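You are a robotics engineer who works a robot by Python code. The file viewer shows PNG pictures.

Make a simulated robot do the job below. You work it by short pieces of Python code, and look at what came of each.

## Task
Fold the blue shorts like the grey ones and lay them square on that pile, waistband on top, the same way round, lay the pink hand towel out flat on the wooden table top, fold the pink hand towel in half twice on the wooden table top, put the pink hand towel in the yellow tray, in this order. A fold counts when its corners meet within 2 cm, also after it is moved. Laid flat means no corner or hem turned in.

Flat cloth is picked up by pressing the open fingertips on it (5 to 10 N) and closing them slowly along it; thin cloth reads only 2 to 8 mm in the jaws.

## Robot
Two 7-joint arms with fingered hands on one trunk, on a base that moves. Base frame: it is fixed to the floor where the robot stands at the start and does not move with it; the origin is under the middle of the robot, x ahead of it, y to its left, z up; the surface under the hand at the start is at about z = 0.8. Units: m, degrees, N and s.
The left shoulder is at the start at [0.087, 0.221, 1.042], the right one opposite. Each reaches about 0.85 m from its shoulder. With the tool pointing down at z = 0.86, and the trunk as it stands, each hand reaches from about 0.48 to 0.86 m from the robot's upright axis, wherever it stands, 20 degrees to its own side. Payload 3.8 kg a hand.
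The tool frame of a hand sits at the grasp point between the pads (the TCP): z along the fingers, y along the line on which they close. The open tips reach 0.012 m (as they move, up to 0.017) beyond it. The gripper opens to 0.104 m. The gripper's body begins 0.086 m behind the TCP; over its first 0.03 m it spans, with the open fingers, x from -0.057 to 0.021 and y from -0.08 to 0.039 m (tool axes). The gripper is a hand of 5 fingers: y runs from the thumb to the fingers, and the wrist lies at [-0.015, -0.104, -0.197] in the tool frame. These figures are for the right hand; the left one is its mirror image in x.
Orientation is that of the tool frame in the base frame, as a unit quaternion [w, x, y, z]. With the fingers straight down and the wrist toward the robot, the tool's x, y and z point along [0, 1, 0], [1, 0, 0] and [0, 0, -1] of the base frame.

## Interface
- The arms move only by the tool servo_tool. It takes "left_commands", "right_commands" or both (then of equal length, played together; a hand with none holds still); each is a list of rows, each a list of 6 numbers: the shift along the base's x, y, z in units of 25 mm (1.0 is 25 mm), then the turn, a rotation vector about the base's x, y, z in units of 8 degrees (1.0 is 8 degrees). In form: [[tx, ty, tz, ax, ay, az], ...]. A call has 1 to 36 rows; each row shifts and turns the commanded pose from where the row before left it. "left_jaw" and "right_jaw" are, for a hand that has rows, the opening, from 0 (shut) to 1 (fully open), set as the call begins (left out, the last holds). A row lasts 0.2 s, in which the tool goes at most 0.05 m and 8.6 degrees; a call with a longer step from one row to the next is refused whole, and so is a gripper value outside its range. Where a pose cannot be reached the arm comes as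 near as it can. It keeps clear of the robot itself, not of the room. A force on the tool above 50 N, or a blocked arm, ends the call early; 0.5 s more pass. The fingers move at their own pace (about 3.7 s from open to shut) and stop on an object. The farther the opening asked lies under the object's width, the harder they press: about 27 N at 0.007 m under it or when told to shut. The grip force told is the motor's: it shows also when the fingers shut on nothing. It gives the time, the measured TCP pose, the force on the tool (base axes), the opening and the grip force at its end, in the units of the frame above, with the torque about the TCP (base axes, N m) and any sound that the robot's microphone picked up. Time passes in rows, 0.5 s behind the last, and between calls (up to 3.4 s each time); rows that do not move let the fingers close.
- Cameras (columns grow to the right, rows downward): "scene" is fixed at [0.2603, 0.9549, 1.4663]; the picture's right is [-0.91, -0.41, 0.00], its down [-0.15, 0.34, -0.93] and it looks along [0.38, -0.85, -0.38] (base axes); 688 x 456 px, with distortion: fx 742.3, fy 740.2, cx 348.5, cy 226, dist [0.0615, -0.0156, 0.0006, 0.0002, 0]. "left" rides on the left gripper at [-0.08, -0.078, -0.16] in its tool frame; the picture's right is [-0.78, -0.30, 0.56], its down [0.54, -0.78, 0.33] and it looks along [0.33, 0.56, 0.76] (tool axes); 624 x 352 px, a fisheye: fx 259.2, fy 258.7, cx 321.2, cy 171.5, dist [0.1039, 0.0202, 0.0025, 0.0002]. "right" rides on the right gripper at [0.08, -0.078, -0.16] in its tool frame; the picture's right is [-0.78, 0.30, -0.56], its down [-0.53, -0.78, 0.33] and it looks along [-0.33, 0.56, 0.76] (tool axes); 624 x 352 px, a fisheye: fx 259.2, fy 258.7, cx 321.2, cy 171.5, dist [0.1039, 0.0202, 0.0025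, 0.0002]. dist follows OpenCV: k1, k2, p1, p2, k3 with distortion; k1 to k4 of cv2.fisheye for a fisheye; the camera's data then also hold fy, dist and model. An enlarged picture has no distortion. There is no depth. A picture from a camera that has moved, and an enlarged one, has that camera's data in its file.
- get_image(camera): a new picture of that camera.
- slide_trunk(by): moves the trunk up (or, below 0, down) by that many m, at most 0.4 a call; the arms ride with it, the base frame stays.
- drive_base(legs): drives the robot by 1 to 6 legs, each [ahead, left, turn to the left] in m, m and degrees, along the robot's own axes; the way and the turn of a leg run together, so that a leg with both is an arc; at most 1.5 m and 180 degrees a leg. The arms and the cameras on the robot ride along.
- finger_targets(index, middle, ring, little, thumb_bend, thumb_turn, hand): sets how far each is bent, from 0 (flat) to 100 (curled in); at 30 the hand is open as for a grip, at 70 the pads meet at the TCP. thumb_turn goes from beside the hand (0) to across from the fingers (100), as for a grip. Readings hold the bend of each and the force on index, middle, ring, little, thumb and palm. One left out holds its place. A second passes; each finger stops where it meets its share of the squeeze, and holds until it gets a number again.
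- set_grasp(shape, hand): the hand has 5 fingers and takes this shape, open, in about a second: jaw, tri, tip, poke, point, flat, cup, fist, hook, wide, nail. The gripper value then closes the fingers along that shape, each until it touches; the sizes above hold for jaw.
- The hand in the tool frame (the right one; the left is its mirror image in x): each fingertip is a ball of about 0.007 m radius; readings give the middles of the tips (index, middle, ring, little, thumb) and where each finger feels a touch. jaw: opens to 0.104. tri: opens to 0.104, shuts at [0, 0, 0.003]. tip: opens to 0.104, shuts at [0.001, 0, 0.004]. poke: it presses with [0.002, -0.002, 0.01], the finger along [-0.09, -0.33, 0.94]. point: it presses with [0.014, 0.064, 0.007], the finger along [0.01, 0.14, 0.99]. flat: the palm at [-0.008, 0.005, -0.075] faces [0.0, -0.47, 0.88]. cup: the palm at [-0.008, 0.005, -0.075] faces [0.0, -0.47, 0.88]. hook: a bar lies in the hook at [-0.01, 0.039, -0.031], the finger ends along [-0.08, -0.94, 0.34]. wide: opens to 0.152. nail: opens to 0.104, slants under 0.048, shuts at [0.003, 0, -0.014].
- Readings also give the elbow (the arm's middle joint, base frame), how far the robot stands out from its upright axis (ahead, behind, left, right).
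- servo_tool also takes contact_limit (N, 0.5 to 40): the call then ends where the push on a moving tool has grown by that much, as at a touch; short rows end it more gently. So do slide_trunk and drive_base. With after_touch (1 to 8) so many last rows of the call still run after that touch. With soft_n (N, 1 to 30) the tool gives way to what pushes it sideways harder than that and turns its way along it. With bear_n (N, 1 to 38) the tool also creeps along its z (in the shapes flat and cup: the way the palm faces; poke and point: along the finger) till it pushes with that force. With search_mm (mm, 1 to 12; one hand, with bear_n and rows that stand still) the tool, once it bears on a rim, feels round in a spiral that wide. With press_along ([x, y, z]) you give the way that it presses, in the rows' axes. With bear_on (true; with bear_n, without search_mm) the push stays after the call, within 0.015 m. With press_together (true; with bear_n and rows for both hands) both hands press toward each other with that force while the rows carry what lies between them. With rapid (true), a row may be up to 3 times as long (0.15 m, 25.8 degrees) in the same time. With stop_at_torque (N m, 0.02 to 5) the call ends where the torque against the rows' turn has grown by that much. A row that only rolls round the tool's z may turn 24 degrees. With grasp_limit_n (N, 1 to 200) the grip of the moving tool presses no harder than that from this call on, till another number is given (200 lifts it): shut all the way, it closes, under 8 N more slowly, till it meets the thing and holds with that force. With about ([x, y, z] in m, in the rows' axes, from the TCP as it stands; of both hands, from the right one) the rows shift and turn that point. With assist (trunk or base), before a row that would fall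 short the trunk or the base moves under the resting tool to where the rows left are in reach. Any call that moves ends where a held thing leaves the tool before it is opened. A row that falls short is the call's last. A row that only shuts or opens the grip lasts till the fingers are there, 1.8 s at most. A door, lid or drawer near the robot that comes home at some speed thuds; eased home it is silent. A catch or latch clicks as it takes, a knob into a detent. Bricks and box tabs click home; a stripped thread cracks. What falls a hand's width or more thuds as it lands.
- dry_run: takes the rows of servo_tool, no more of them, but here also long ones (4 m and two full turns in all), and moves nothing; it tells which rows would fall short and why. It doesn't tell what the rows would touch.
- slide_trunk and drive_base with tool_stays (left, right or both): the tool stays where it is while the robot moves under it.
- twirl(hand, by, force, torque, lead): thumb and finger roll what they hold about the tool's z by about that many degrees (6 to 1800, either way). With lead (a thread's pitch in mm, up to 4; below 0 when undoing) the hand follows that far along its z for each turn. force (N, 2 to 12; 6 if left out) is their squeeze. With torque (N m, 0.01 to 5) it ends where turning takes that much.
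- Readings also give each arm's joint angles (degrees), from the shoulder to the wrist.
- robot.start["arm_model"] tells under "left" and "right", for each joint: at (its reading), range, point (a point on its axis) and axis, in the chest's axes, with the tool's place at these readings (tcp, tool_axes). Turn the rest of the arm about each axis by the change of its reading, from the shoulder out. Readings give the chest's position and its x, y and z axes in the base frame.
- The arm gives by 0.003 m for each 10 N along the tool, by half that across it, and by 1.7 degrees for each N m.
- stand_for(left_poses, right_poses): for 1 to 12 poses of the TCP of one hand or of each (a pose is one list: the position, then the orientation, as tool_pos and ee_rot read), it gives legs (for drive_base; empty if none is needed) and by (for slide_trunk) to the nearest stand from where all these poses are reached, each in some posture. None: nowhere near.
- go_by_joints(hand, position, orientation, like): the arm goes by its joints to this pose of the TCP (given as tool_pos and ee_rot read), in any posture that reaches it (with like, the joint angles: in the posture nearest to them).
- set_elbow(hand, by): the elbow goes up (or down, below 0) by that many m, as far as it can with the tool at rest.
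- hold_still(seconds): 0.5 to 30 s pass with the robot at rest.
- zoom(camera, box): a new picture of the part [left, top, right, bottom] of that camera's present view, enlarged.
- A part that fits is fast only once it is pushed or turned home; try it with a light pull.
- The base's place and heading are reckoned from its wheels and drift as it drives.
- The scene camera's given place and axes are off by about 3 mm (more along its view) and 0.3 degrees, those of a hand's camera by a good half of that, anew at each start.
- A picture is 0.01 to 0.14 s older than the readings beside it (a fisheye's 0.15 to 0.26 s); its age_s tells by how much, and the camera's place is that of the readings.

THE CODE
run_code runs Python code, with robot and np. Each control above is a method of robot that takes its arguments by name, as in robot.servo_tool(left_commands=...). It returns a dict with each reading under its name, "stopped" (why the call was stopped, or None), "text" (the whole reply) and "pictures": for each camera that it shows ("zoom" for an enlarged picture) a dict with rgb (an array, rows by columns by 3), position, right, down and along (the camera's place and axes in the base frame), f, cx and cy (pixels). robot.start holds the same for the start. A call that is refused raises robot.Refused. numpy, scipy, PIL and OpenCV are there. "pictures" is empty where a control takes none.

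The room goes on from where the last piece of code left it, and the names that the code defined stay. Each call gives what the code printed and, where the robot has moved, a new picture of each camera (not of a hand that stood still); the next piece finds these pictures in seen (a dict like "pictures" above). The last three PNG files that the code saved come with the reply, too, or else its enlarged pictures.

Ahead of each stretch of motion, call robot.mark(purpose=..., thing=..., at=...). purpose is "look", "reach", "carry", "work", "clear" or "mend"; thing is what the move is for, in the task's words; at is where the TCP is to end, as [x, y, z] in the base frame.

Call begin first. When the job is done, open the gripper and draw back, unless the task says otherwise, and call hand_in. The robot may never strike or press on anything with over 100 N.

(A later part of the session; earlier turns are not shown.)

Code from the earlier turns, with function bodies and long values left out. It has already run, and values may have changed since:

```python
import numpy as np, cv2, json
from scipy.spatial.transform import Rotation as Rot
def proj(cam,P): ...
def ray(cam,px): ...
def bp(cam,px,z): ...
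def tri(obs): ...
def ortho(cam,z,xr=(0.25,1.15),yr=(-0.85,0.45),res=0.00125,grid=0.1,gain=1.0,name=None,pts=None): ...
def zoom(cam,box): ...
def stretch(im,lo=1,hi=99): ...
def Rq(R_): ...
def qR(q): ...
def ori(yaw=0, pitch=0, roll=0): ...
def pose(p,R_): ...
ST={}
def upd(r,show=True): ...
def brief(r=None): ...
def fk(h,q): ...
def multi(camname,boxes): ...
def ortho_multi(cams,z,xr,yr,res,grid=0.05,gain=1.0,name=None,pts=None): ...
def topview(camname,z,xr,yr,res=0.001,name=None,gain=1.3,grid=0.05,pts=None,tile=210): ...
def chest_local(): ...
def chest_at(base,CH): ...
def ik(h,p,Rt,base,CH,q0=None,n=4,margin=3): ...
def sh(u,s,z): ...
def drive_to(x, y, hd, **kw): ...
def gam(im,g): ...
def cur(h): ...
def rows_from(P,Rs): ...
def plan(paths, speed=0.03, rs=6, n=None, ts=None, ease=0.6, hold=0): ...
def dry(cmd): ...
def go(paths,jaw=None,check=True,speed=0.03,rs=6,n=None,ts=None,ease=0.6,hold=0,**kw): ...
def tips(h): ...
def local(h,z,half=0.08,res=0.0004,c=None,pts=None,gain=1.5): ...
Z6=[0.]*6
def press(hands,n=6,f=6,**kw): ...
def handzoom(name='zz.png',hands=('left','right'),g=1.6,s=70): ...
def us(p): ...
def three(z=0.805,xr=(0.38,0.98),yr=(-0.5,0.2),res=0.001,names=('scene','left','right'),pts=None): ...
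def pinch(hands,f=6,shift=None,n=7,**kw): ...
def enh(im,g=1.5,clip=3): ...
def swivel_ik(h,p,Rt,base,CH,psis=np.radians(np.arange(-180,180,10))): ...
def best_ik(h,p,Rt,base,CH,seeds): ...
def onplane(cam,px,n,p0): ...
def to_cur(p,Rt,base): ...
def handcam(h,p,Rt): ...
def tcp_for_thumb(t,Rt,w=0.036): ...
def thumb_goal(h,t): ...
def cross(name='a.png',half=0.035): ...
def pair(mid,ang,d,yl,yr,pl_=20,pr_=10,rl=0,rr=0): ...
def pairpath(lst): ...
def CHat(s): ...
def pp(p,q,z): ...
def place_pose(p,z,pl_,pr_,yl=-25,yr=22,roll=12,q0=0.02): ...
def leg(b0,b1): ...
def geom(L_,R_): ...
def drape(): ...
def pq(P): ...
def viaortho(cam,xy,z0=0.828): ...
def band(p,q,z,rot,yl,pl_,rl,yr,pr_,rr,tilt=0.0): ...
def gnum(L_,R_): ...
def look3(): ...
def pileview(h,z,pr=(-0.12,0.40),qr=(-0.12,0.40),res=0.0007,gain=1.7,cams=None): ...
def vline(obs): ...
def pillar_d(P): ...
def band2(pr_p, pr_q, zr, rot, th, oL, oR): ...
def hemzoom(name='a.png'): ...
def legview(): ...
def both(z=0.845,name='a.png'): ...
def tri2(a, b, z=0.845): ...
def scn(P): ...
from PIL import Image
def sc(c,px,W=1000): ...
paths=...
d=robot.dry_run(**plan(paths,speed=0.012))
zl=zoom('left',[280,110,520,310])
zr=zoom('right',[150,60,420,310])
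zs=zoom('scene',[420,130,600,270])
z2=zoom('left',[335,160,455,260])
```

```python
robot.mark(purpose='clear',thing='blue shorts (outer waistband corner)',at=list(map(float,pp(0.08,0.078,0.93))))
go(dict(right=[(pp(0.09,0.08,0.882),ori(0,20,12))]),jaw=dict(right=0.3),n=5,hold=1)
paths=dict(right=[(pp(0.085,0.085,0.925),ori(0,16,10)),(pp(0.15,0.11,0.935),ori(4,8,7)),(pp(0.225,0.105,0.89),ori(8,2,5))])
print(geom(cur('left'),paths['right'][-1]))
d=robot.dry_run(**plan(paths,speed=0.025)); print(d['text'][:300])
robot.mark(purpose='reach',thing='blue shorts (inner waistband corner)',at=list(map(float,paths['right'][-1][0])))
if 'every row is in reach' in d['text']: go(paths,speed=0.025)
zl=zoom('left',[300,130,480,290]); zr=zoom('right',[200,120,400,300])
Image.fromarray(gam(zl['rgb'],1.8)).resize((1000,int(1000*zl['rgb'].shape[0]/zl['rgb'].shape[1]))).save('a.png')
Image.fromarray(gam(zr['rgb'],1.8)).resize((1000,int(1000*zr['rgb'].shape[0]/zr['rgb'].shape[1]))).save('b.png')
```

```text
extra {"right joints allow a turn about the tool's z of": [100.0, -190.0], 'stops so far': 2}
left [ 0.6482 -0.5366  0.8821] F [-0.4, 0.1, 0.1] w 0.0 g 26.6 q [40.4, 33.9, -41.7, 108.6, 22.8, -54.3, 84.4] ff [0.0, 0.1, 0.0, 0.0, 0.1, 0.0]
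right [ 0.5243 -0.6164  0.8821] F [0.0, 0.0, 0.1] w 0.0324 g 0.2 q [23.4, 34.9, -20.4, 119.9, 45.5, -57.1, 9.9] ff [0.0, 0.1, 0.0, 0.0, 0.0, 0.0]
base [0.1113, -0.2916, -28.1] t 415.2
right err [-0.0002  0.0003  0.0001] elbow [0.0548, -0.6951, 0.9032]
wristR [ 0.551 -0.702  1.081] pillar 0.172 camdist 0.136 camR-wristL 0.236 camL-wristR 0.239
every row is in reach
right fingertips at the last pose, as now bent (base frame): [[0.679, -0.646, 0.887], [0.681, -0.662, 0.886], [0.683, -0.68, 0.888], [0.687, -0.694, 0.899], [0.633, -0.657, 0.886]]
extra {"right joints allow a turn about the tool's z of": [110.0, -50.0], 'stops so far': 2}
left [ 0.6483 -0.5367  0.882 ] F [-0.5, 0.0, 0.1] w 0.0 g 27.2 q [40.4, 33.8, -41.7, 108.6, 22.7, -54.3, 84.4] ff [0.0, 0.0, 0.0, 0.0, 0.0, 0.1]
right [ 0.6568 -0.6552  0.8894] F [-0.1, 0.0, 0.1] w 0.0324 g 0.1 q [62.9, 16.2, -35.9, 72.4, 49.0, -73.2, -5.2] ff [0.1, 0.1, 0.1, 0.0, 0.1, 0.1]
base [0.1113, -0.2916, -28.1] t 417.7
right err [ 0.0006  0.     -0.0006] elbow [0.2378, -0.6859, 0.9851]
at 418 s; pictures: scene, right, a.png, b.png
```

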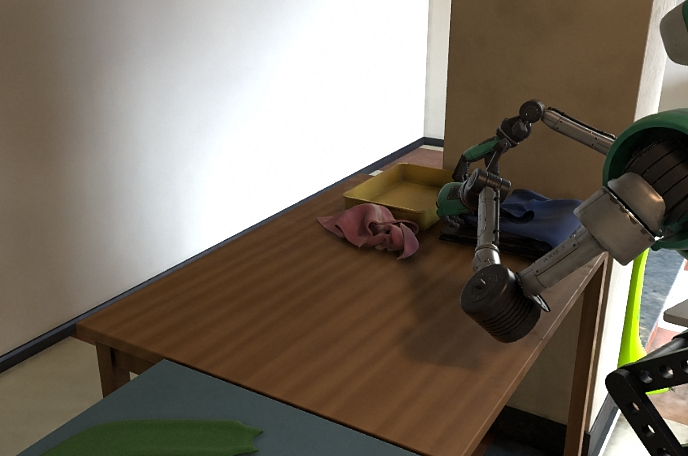

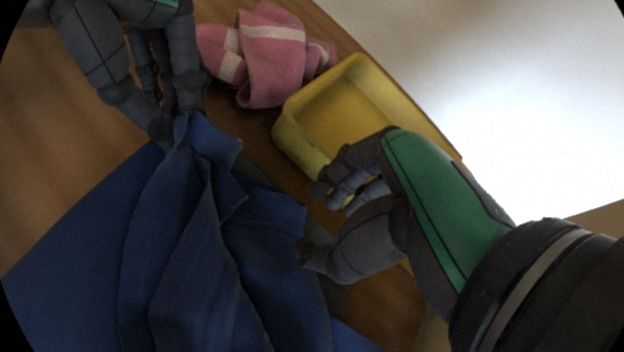

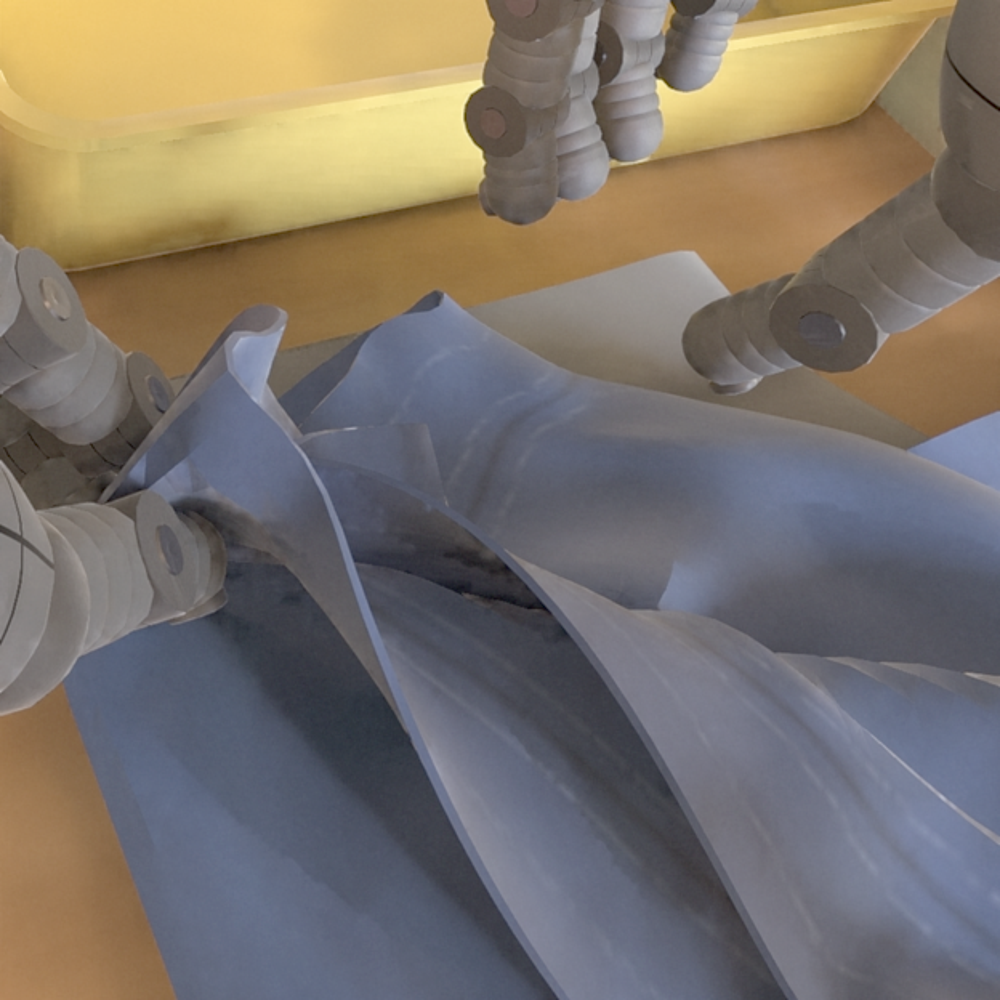

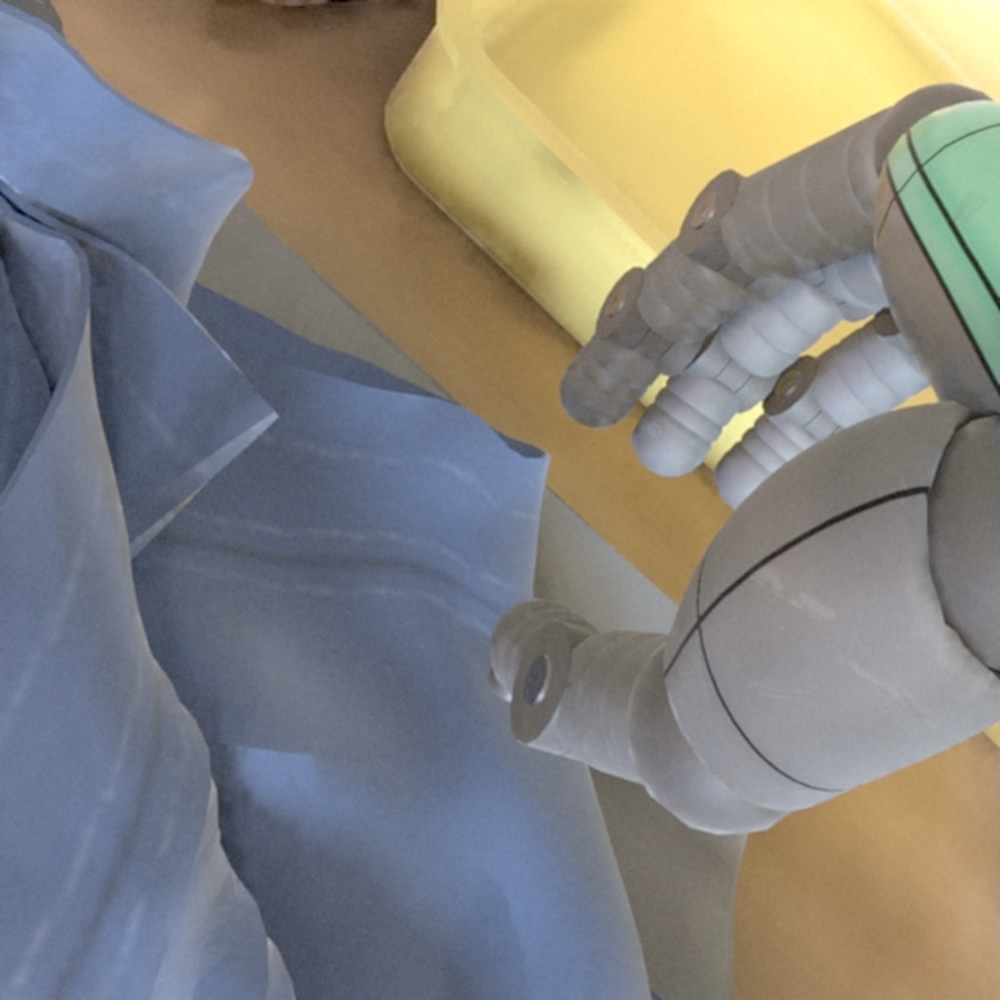

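```python
def T2(a,b,ca=None,cb=None):
    ca=ca or zl; cb=cb or zr
    P,res=tri([(ca,sc(ca,a)),(cb,sc(cb,b))]); return (tuple(map(float,pq(P))),round(float(P[2]),3),np.round(res,4))
print('corner',T2((440,293),(547,455)))
print('pleat',T2((428,425),(277,415)))
print('bright kink',T2((672,565),(230,748)))
for px in [(547,455),(535,590),(590,770),(650,990),(400,390),(280,368),(195,285),(400,460),(400,565),(480,600),(470,480)]:
    print(px,[tuple(map(float,pq(bp(zr,sc(zr,px),z)))) for z in(0.83,0.84,0.85)])
Image.fromarray(np.hstack([pileview(h,0.84,(0.14,0.30),(0.0,0.20),0.00025,gain=2.2) for h in('left','right')])).save('a.png')
```

```text
corner ((0.268, 0.106), 0.825, array([0.0003, 0.0003]))
pleat ((0.216, 0.056), 0.862, array([0.0002, 0.0002]))
bright kink ((0.175, 0.085), 0.86, array([0.0027, 0.0027]))
(547, 455) [(0.266, 0.105), (0.26, 0.103), (0.253, 0.101)]
(535, 590) [(0.239, 0.12), (0.234, 0.117), (0.229, 0.114)]
(590, 770) [(0.217, 0.15), (0.213, 0.146), (0.209, 0.142)]
(650, 990) [(0.192, 0.182), (0.189, 0.177), (0.186, 0.171)]
(400, 390) [(0.253, 0.071), (0.248, 0.07), (0.242, 0.07)]
(280, 368) [(0.239, 0.049), (0.234, 0.05), (0.229, 0.05)]
(195, 285) [(0.24, 0.026), (0.235, 0.027), (0.23, 0.029)]
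(400, 460) [(0.241, 0.08), (0.236, 0.079), (0.231, 0.078)]
(400, 565) [(0.224, 0.094), (0.22, 0.092), (0.215, 0.09)]
(480, 600) [(0.229, 0.111), (0.225, 0.109), (0.22, 0.106)]
(470, 480) [(0.248, 0.094), (0.243, 0.093), (0.238, 0.091)]
at 418 s; pictures: a.png
```

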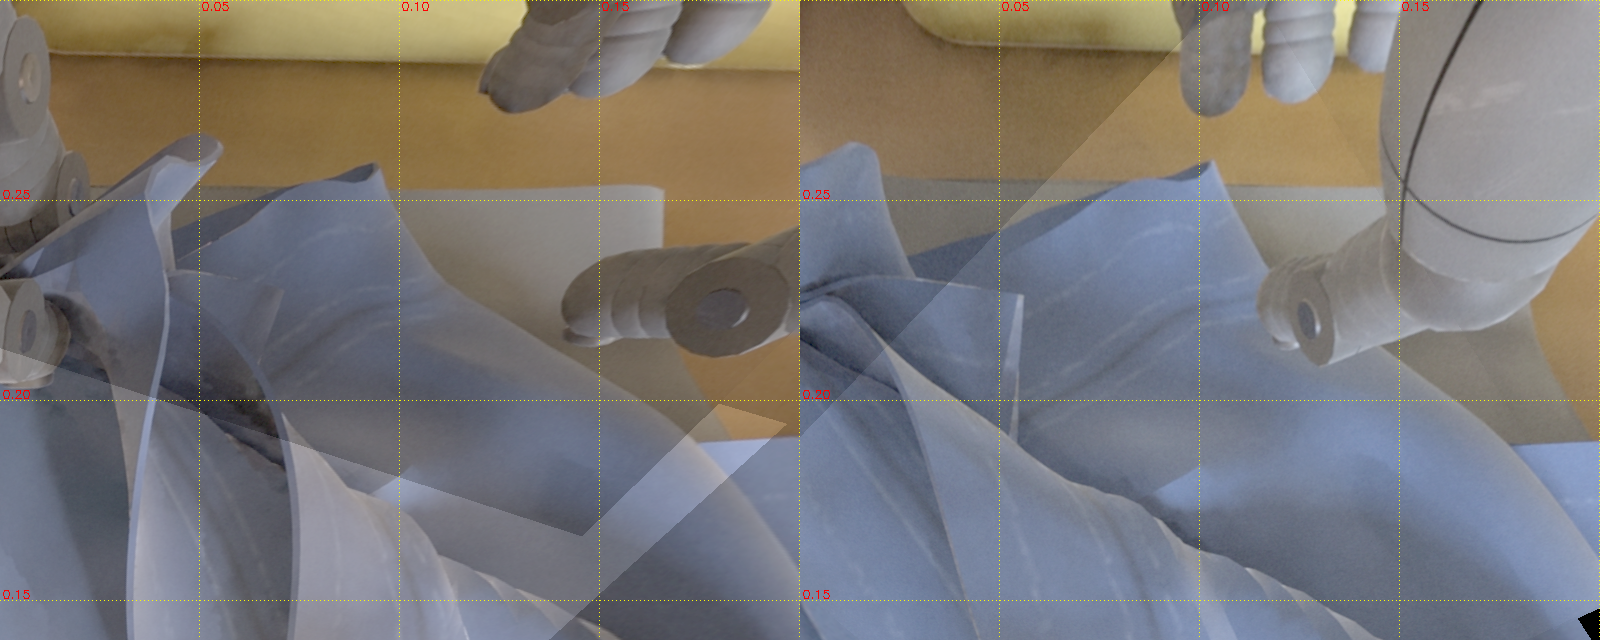

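```python
o=ori(13,1.5,2)
paths=dict(right=[(pp(0.241,0.098,0.872),o),(pp(0.243,0.096,0.847),o)])
print(geom(cur('left'),paths['right'][-1]))
d=robot.dry_run(**plan(dict(right=paths['right']+[(pp(0.243,0.096,0.83),o)]),speed=0.012)); print(d['text'][:400])
robot.mark(purpose='reach',thing='blue shorts (inner waistband corner)',at=list(map(float,pp(0.243,0.096,0.838))))
if 'every row is in reach' in d['text']:
    go(paths,speed=0.012,contact_limit=5)
    press(['right'],n=5,f=4)
print([ (tuple(map(float,pq(t))),round(float(t[2]),3)) for t in tips('right')])
zl=zoom('left',[320,140,460,260]); zr=zoom('right',[240,140,400,290])
Image.fromarray(gam(zl['rgb'],1.8)).resize((1000,int(1000*zl['rgb'].shape[0]/zl['rgb'].shape[1]))).save('a.png')
Image.fromarray(gam(zr['rgb'],1.8)).resize((1000,int(1000*zr['rgb'].shape[0]/zr['rgb'].shape[1]))).save('b.png')
```

```text
wristR [ 0.574 -0.694  1.041] pillar 0.183 camdist 0.134 camR-wristL 0.224 camL-wristR 0.227
every row is in reach
right fingertips at the last pose, as now bent (base frame): [[0.696, -0.637, 0.827], [0.7, -0.653, 0.827], [0.704, -0.67, 0.83], [0.709, -0.684, 0.842], [0.651, -0.652, 0.827]]
extra {"right joints allow a turn about the tool's z of": [110.0, -40.0], 'stops so far': 2}
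left [ 0.6483 -0.5366  0.882 ] F [-0.5, 0.0, 0.0] w 0.0 g 27.3 q [40.4, 33.9, -41.7, 108.6, 22.8, -54.3, 84.4] ff [0.0, 0.0, 0.1, 0.0, 0.1, 0.0]
right [ 0.6746 -0.6475  0.8478] F [0.1, -0.4, 0.8] w 0.0324 g 0.0 q [63.0, 12.5, -37.9, 63.8, 49.4, -67.4, -14.0] ff [0.0, 0.2, 0.0, 0.0, 0.1, 0.0]
base [0.1113, -0.2916, -28.1] t 420.1
right err [-0.0005  0.0006  0.0008] elbow [0.2491, -0.6709, 0.9819]
extra {'left_mean force': [-0.45, 0.07, 0.09], 'right_mean force': [-0.1, 0.21, 3.21], "right joints allow a turn about the tool's z of": [100.0, -40.0], 'stops so far': 2}
left [ 0.6477 -0.5362  0.8824] F [-0.4, 0.0, 0.1] w 0.0 g 26.7 q [40.4, 33.9, -41.7, 108.5, 22.7, -54.3, 84.4] ff [0.0, 0.1, 0.0, 0.0, 0.1, 0.0]
right [ 0.6746 -0.6471  0.8468] F [-0.2, 0.6, 5.5] w 0.03 g 0.1 q [63.0, 12.3, -38.0, 63.4, 49.3, -67.2, -14.1] ff [0.0, 0.0, 0.0, 0.0, 0.0, 0.0]
base [0.1113, -0.2916, -28.1] t 421.4
[((0.263, 0.081), 0.844), ((0.268, 0.099), 0.844), ((0.273, 0.114), 0.847), ((0.279, 0.128), 0.858), ((0.221, 0.103), 0.844)]
at 421 s; pictures: scene, right, a.png, b.png
```

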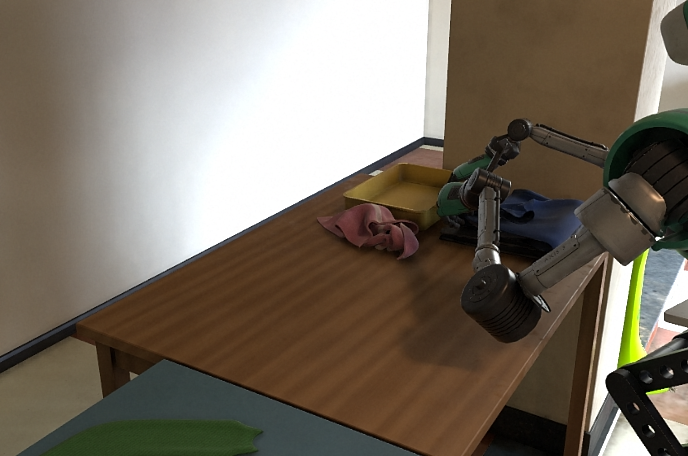

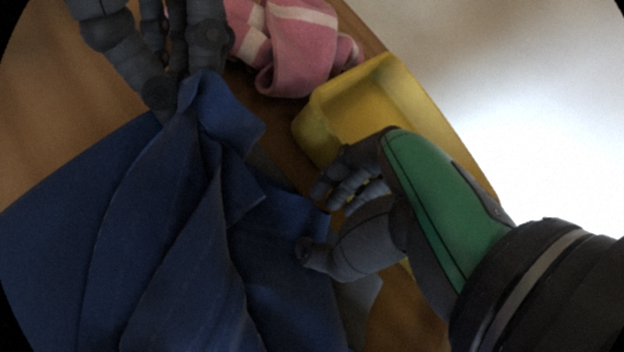

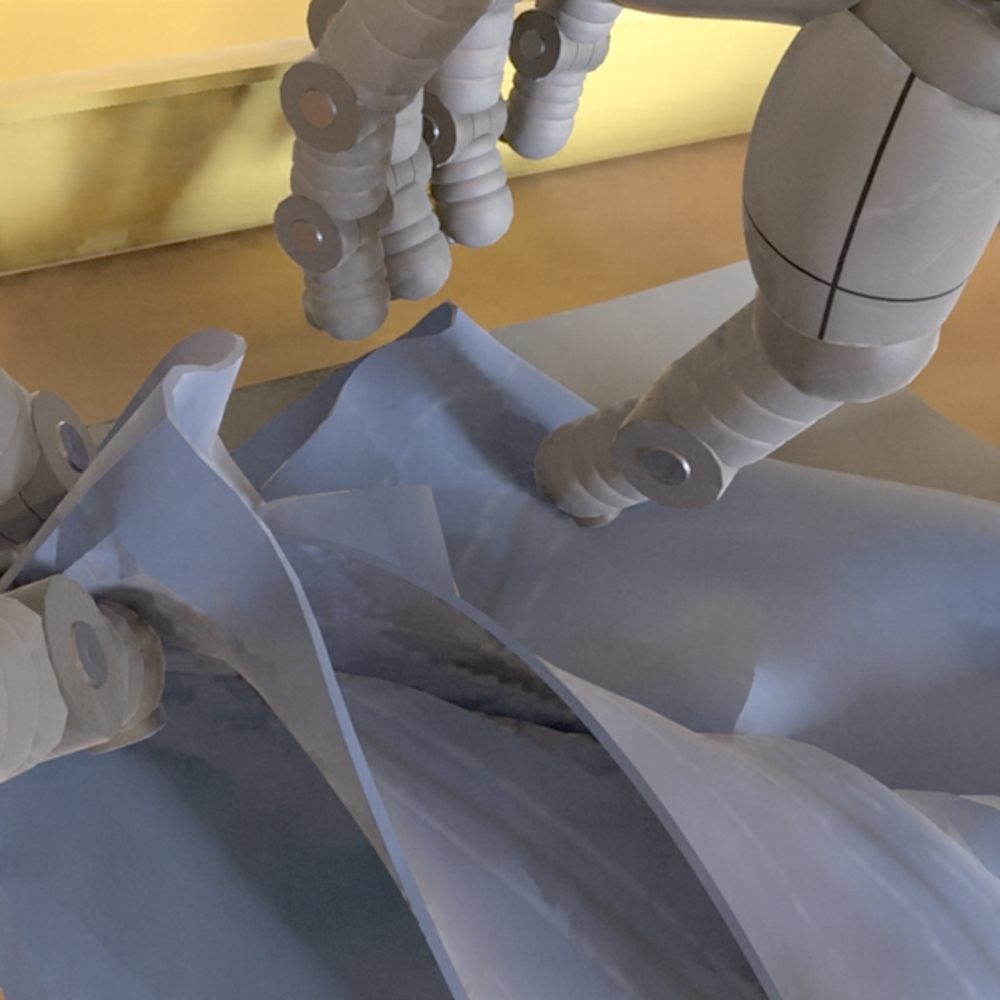

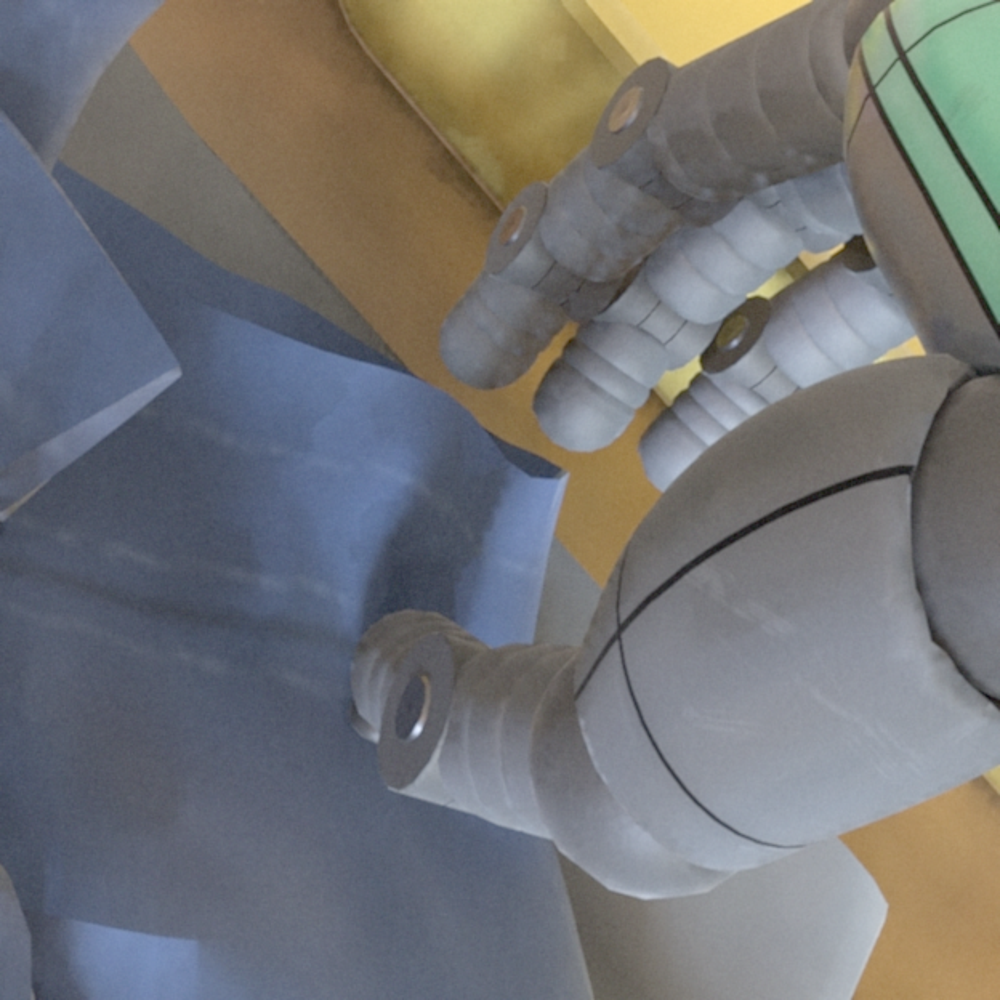

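```python
print('corner',T2((452,305),(565,475)))
print('middle tip',T2((410,262),(587,403)), tips('right')[1], pq(tips('right')[1]))
print('index tip',T2((345,298),(487,343)), tips('right')[0], pq(tips('right')[0]))
print('grey corner R', [tuple(map(float,pq(bp(zr,sc(zr,(885,910)),z)))) for z in (0.82,0.83)])
print('edge apex',T2((365,358),(420,380)))
```

```text
corner ((0.27, 0.108), 0.825, array([0.001, 0.001]))
middle tip ((0.279, 0.102), 0.829, array([0.0011, 0.0011])) [ 0.69960957 -0.65335351  0.84396011] [0.268 0.099]
index tip ((0.273, 0.085), 0.83, array([0.0004, 0.0004])) [ 0.69603561 -0.63548718  0.8439952 ] [0.263 0.081]
grey corner R [(0.264, 0.194), (0.257, 0.186)]
edge apex ((0.259, 0.081), 0.83, array([0.0004, 0.0004]))
at 421 s; pictures: none, as the robot has not moved
```

```python
R_=cur('right')[1]
rv=(Rot.from_matrix(ori(13,-3,2))*Rot.from_matrix(R_).inv()).as_rotvec(degrees=True)
rows=[[0,0,-0.0006/0.025]+list(map(float,rv/3/8))]*3+[Z6]*2
upd(robot.servo_tool(right_commands=rows,bear_n=5))
print([ (tuple(map(float,pq(t))),round(float(t[2]),3)) for t in tips('right')])
r=pinch(['right'],f=4,shift=dict(right=-0.009),n=7)
print([ (tuple(map(float,pq(t))),round(float(t[2]),3)) for t in tips('right')])
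zl=zoom('left',[320,140,460,260]); zr=zoom('right',[240,140,400,290])
Image.fromarray(gam(zl['rgb'],1.8)).resize((1000,int(1000*zl['rgb'].shape[0]/zl['rgb'].shape[1]))).save('a.png')
Image.fromarray(gam(zr['rgb'],1.8)).resize((1000,int(1000*zr['rgb'].shape[0]/zr['rgb'].shape[1]))).save('b.png')
```

```text
extra {'left_mean force': [-0.45, 0.05, 0.12], 'right_mean force': [-0.04, 0.62, 3.42], 'right_touch': [[0.0103, 0.022, 0.0112], None, None, None, None], "right joints allow a turn about the tool's z of": [100.0, -30.0], 'stops so far': 2}
left [ 0.6481 -0.5364  0.8823] F [-0.3, 0.0, 0.1] w 0.0 g 27.0 q [40.4, 33.9, -41.7, 108.6, 22.8, -54.3, 84.4] ff [0.0, 0.0, 0.0, 0.0, 0.0, 0.1]
right [ 0.6753 -0.6472  0.8441] F [-0.5, -0.1, 3.7] w 0.0315 g 5.3 q [66.4, 10.0, -39.4, 58.1, 49.0, -70.3, -14.9] ff [0.5, 0.1, 0.0, 0.0, 0.0, 0.0]
base [0.1113, -0.2916, -28.2] t 422.9
[((0.262, 0.082), 0.84), ((0.267, 0.099), 0.84), ((0.27, 0.116), 0.842), ((0.277, 0.128), 0.853), ((0.224, 0.102), 0.843)]
extra {"right joints allow a turn about the tool's z of": [100.0, -30.0], 'stops so far': 2}
left [ 0.6479 -0.5365  0.8824] F [-0.4, 0.1, 0.2] w 0.0 g 27.3 q [40.4, 33.9, -41.7, 108.6, 22.8, -54.3, 84.4] ff [0.0, 0.0, 0.0, 0.1, 0.1, 0.1]
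right [ 0.6656 -0.6497  0.844 ] F [0.3, 0.6, 2.3] w 0.0186 g 10.5 q [64.7, 11.8, -39.1, 61.7, 49.1, -71.1, -14.0] ff [0.0, 0.2, 0.0, 0.0, 0.0, 0.1]
base [0.1112, -0.2916, -28.2] t 424.9
[((0.243, 0.089), 0.841), ((0.251, 0.104), 0.84), ((0.254, 0.119), 0.842), ((0.261, 0.135), 0.853), ((0.226, 0.1), 0.844)]
at 425 s; pictures: scene, right, a.png, b.png
```

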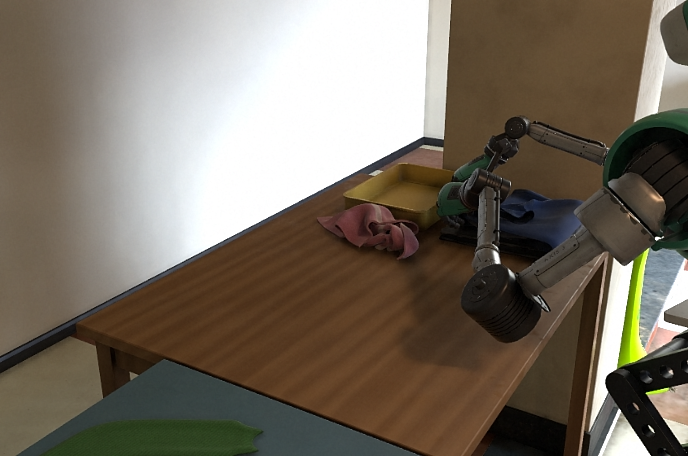

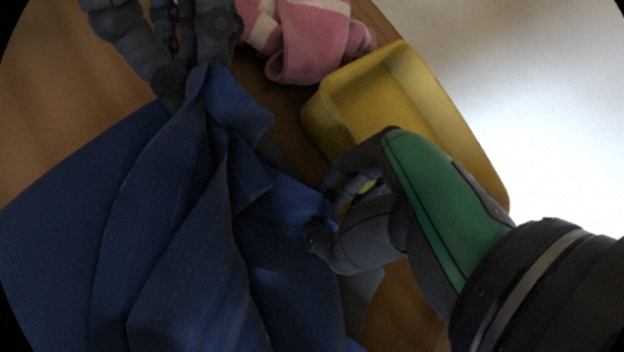

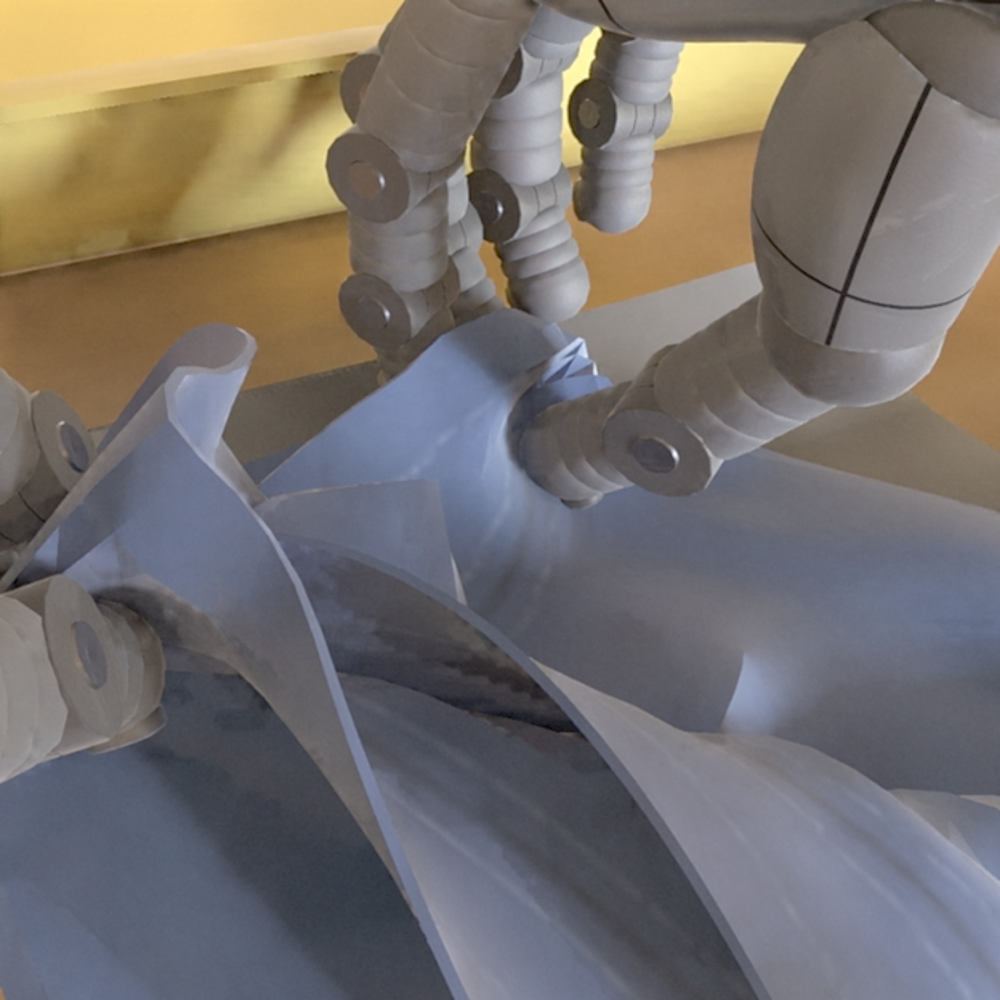

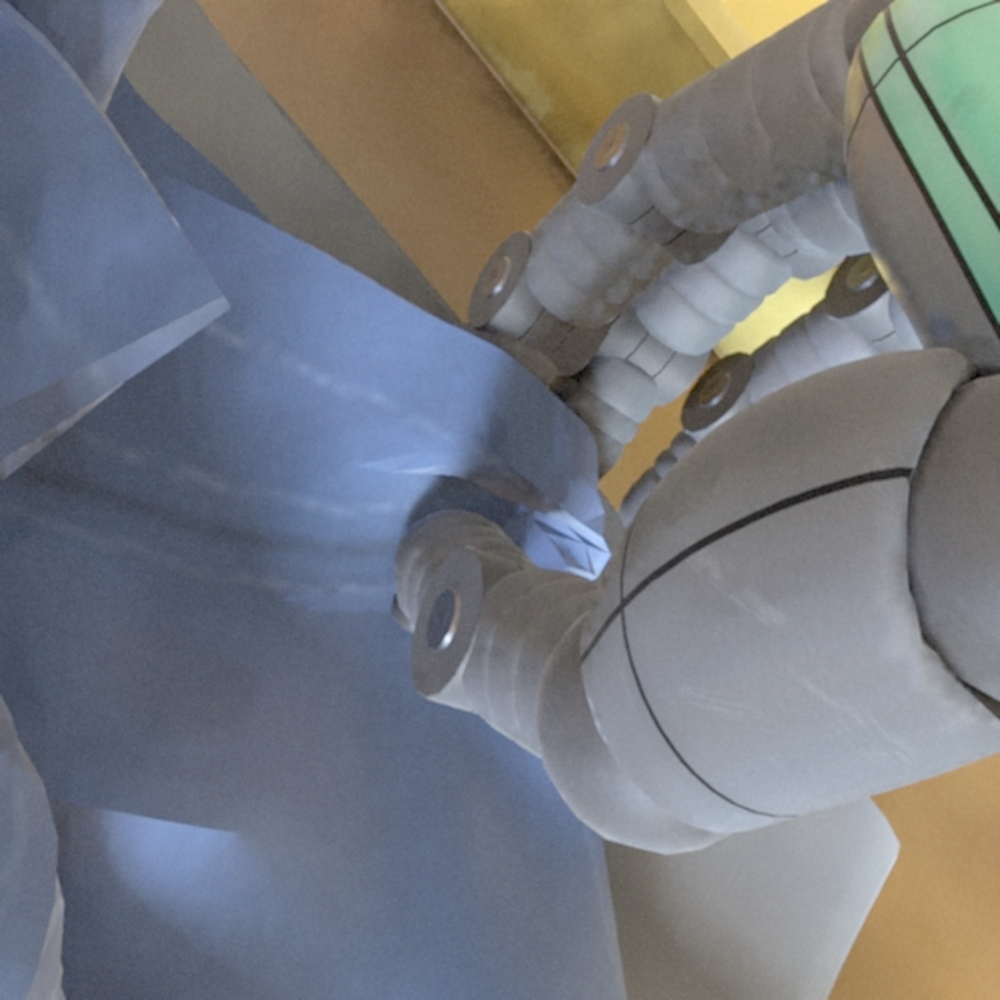

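```python
upd(robot.servo_tool(right_commands=[[0,0,0.04,0,0,0]]*2+[Z6]*3,right_jaw=0.0))
print([ (tuple(map(float,pq(t))),round(float(t[2]),3)) for t in tips('right')])
if ST['right_grasp_force']>20:
    robot.mark(purpose='work',thing='blue shorts (inner waistband corner)',at=list(map(float,pp(0.228,0.12,0.865))))
    go(dict(right=[(pp(0.228,0.12,0.865),ori(8,0,2))]),speed=0.012)
zl=zoom('left',[320,130,480,270]); zr=zoom('right',[200,120,400,300])
Image.fromarray(gam(zl['rgb'],1.8)).resize((1000,int(1000*zl['rgb'].shape[0]/zl['rgb'].shape[1]))).save('a.png')
Image.fromarray(gam(zr['rgb'],1.8)).resize((1000,int(1000*zr['rgb'].shape[0]/zr['rgb'].shape[1]))).save('b.png')
```

```text
extra {'left_mean force': [-0.33, 0.13, 0.13], 'right_mean force': [-0.37, 0.88, 2.19], "right joints allow a turn about the tool's z of": [100.0, -30.0], 'stops so far': 2}
left [ 0.648  -0.5363  0.8824] F [-0.4, 0.0, 0.2] w 0.0 g 26.8 q [40.4, 33.9, -41.7, 108.6, 22.8, -54.3, 84.4] ff [0.1, 0.0, 0.1, 0.1, 0.0, 0.0]
right [ 0.6655 -0.6493  0.8461] F [-0.5, 0.8, 2.6] w 0.0051 g 24.2 q [64.9, 11.8, -39.0, 61.8, 49.1, -71.4, -13.8] ff [0.0, 0.1, 0.0, 0.0, 0.0, 0.1]
base [0.1113, -0.2916, -28.1] t 426.6
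[((0.24, 0.089), 0.842), ((0.245, 0.106), 0.841), ((0.247, 0.122), 0.845), ((0.254, 0.137), 0.857), ((0.231, 0.098), 0.846)]
extra {"right joints allow a turn about the tool's z of": [110.0, -40.0], 'stops so far': 2}
left [ 0.6485 -0.5365  0.8823] F [-0.3, 0.0, 0.1] w 0.0 g 26.9 q [40.4, 33.9, -41.7, 108.6, 22.8, -54.3, 84.4] ff [0.1, 0.0, 0.0, 0.0, 0.0, 0.0]
right [ 0.6579 -0.6712  0.8636] F [-0.2, 0.5, -0.3] w 0.0 g 11.9 q [62.5, 15.9, -37.0, 69.1, 46.9, -71.2, -7.6] ff [0.0, 0.1, 0.0, 0.0, 0.1, 0.0]
base [0.1113, -0.2916, -28.1] t 427.9
right err [ 0.0002 -0.0008 -0.0014] elbow [0.2382, -0.6839, 0.983]
at 428 s; pictures: scene, right, a.png, b.png
```

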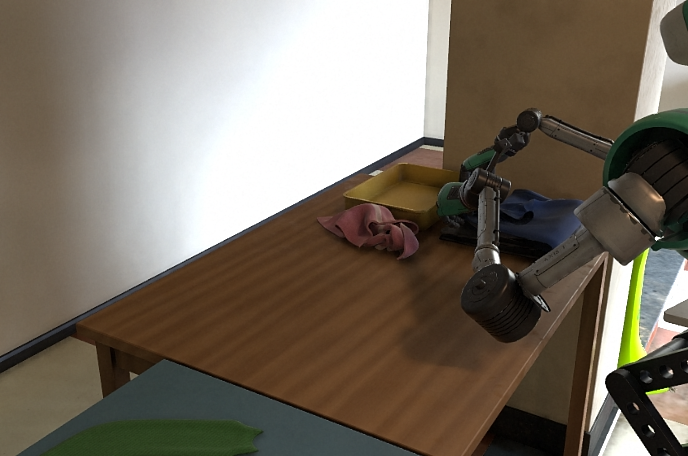

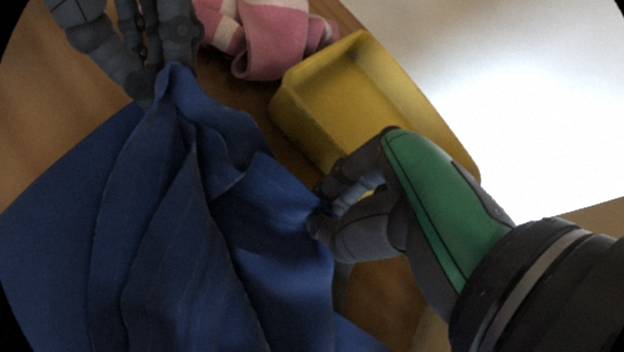

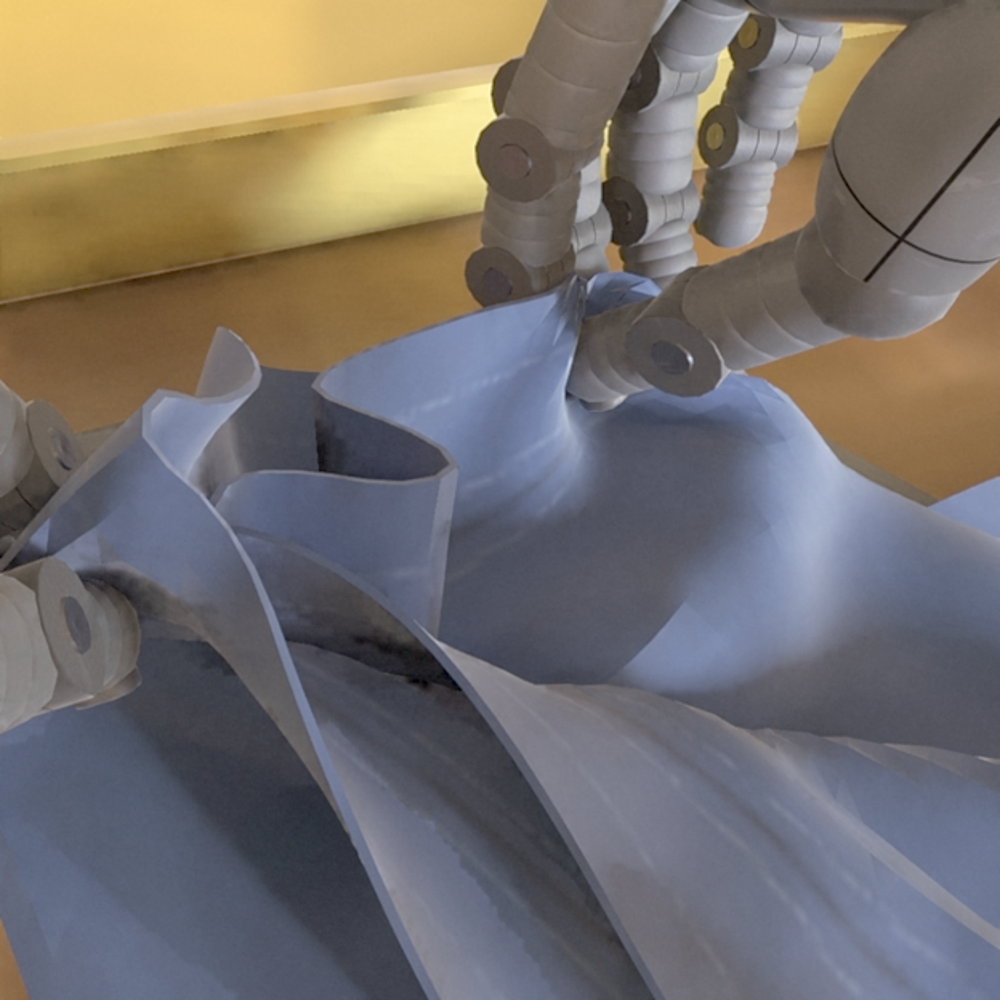

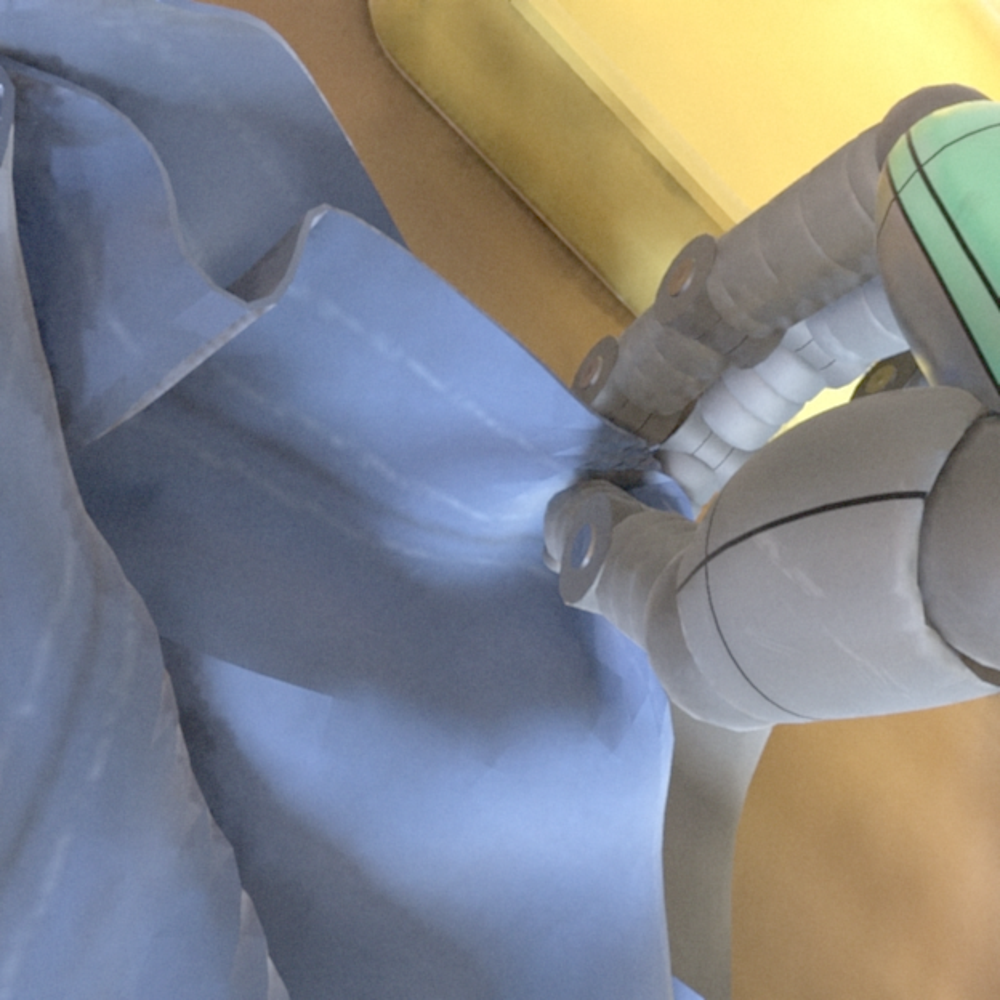

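```python
paths=dict(left=[(pp(0.212,-0.006,0.877),ori(-10,1,-45)),(pp(0.218,0.0,0.872),ori(-10,-2,-45))],
           right=[(pp(0.234,0.148,0.87),ori(3,-1,2)),(pp(0.24,0.17,0.866),ori(-3,-2,2))])
print(geom(paths['left'][-1],paths['right'][-1]))
d=robot.dry_run(**plan(paths,speed=0.012)); print(d['text'][:400])
robot.mark(purpose='work',thing='blue shorts (inner waistband corner)',at=list(map(float,paths['right'][-1][0])))
if 'every row is in reach' in d['text']: go(paths,speed=0.012,jaw=dict(right=0.0))
zl=zoom('left',[300,120,520,290]); zr=zoom('right',[150,40,400,320])
Image.fromarray(gam(zl['rgb'],1.8)).resize((1000,int(1000*zl['rgb'].shape[0]/zl['rgb'].shape[1]))).save('a.png')
Image.fromarray(gam(zr['rgb'],1.8)).resize((1000,int(1000*zr['rgb'].shape[0]/zr['rgb'].shape[1]))).save('b.png')
both(0.845,'c.png')
```

```text
wristR [ 0.566 -0.738  1.066] pillar 0.138 camdist 0.162 camR-wristL 0.260 camL-wristR 0.259
every row is in reach
left fingertips at the last pose, as now bent (base frame): [[0.665, -0.559, 0.872], [0.664, -0.547, 0.862], [0.662, -0.532, 0.853], [0.668, -0.512, 0.85], [0.651, -0.552, 0.87]]
right fingertips at the last pose, as now bent (base frame): [[0.674, -0.715, 0.861], [0.671, -0.733, 0.861], [0.665, -0.748, 0.865], [0.667, -0.764, 0.876], [0.663, -0.721, 0.865]]
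extra {"left joints allow a turn about the tool's z of": [40.0, -150.0], "right joints allow a turn about the tool's z of": [90.0, -40.0], 'stops so far': 2}
left [ 0.6594 -0.5504  0.8722] F [0.1, -0.7, 0.1] w 0.0 g 26.9 q [43.5, 30.8, -42.0, 102.0, 28.3, -54.8, 82.3] ff [0.0, 0.1, 0.0, 0.0, 0.0, 0.0]
right [ 0.6646 -0.7205  0.8658] F [-0.2, 1.1, -0.2] w 0.0003 g 12.4 q [66.2, 15.6, -36.0, 61.4, 43.0, -70.8, -2.0] ff [0.1, 0.0, 0.1, 0.1, 0.0, 0.0]
base [0.1113, -0.2916, -28.1] t 429.9
left err [-0.0005 -0.0004  0.0002] elbow [0.47, -0.086, 0.9311]
right err [ 0.      0.0009 -0.0002] elbow [0.2469, -0.688, 0.9989]
at 430 s; pictures: scene, right, left, a.png, b.png, c.png
```

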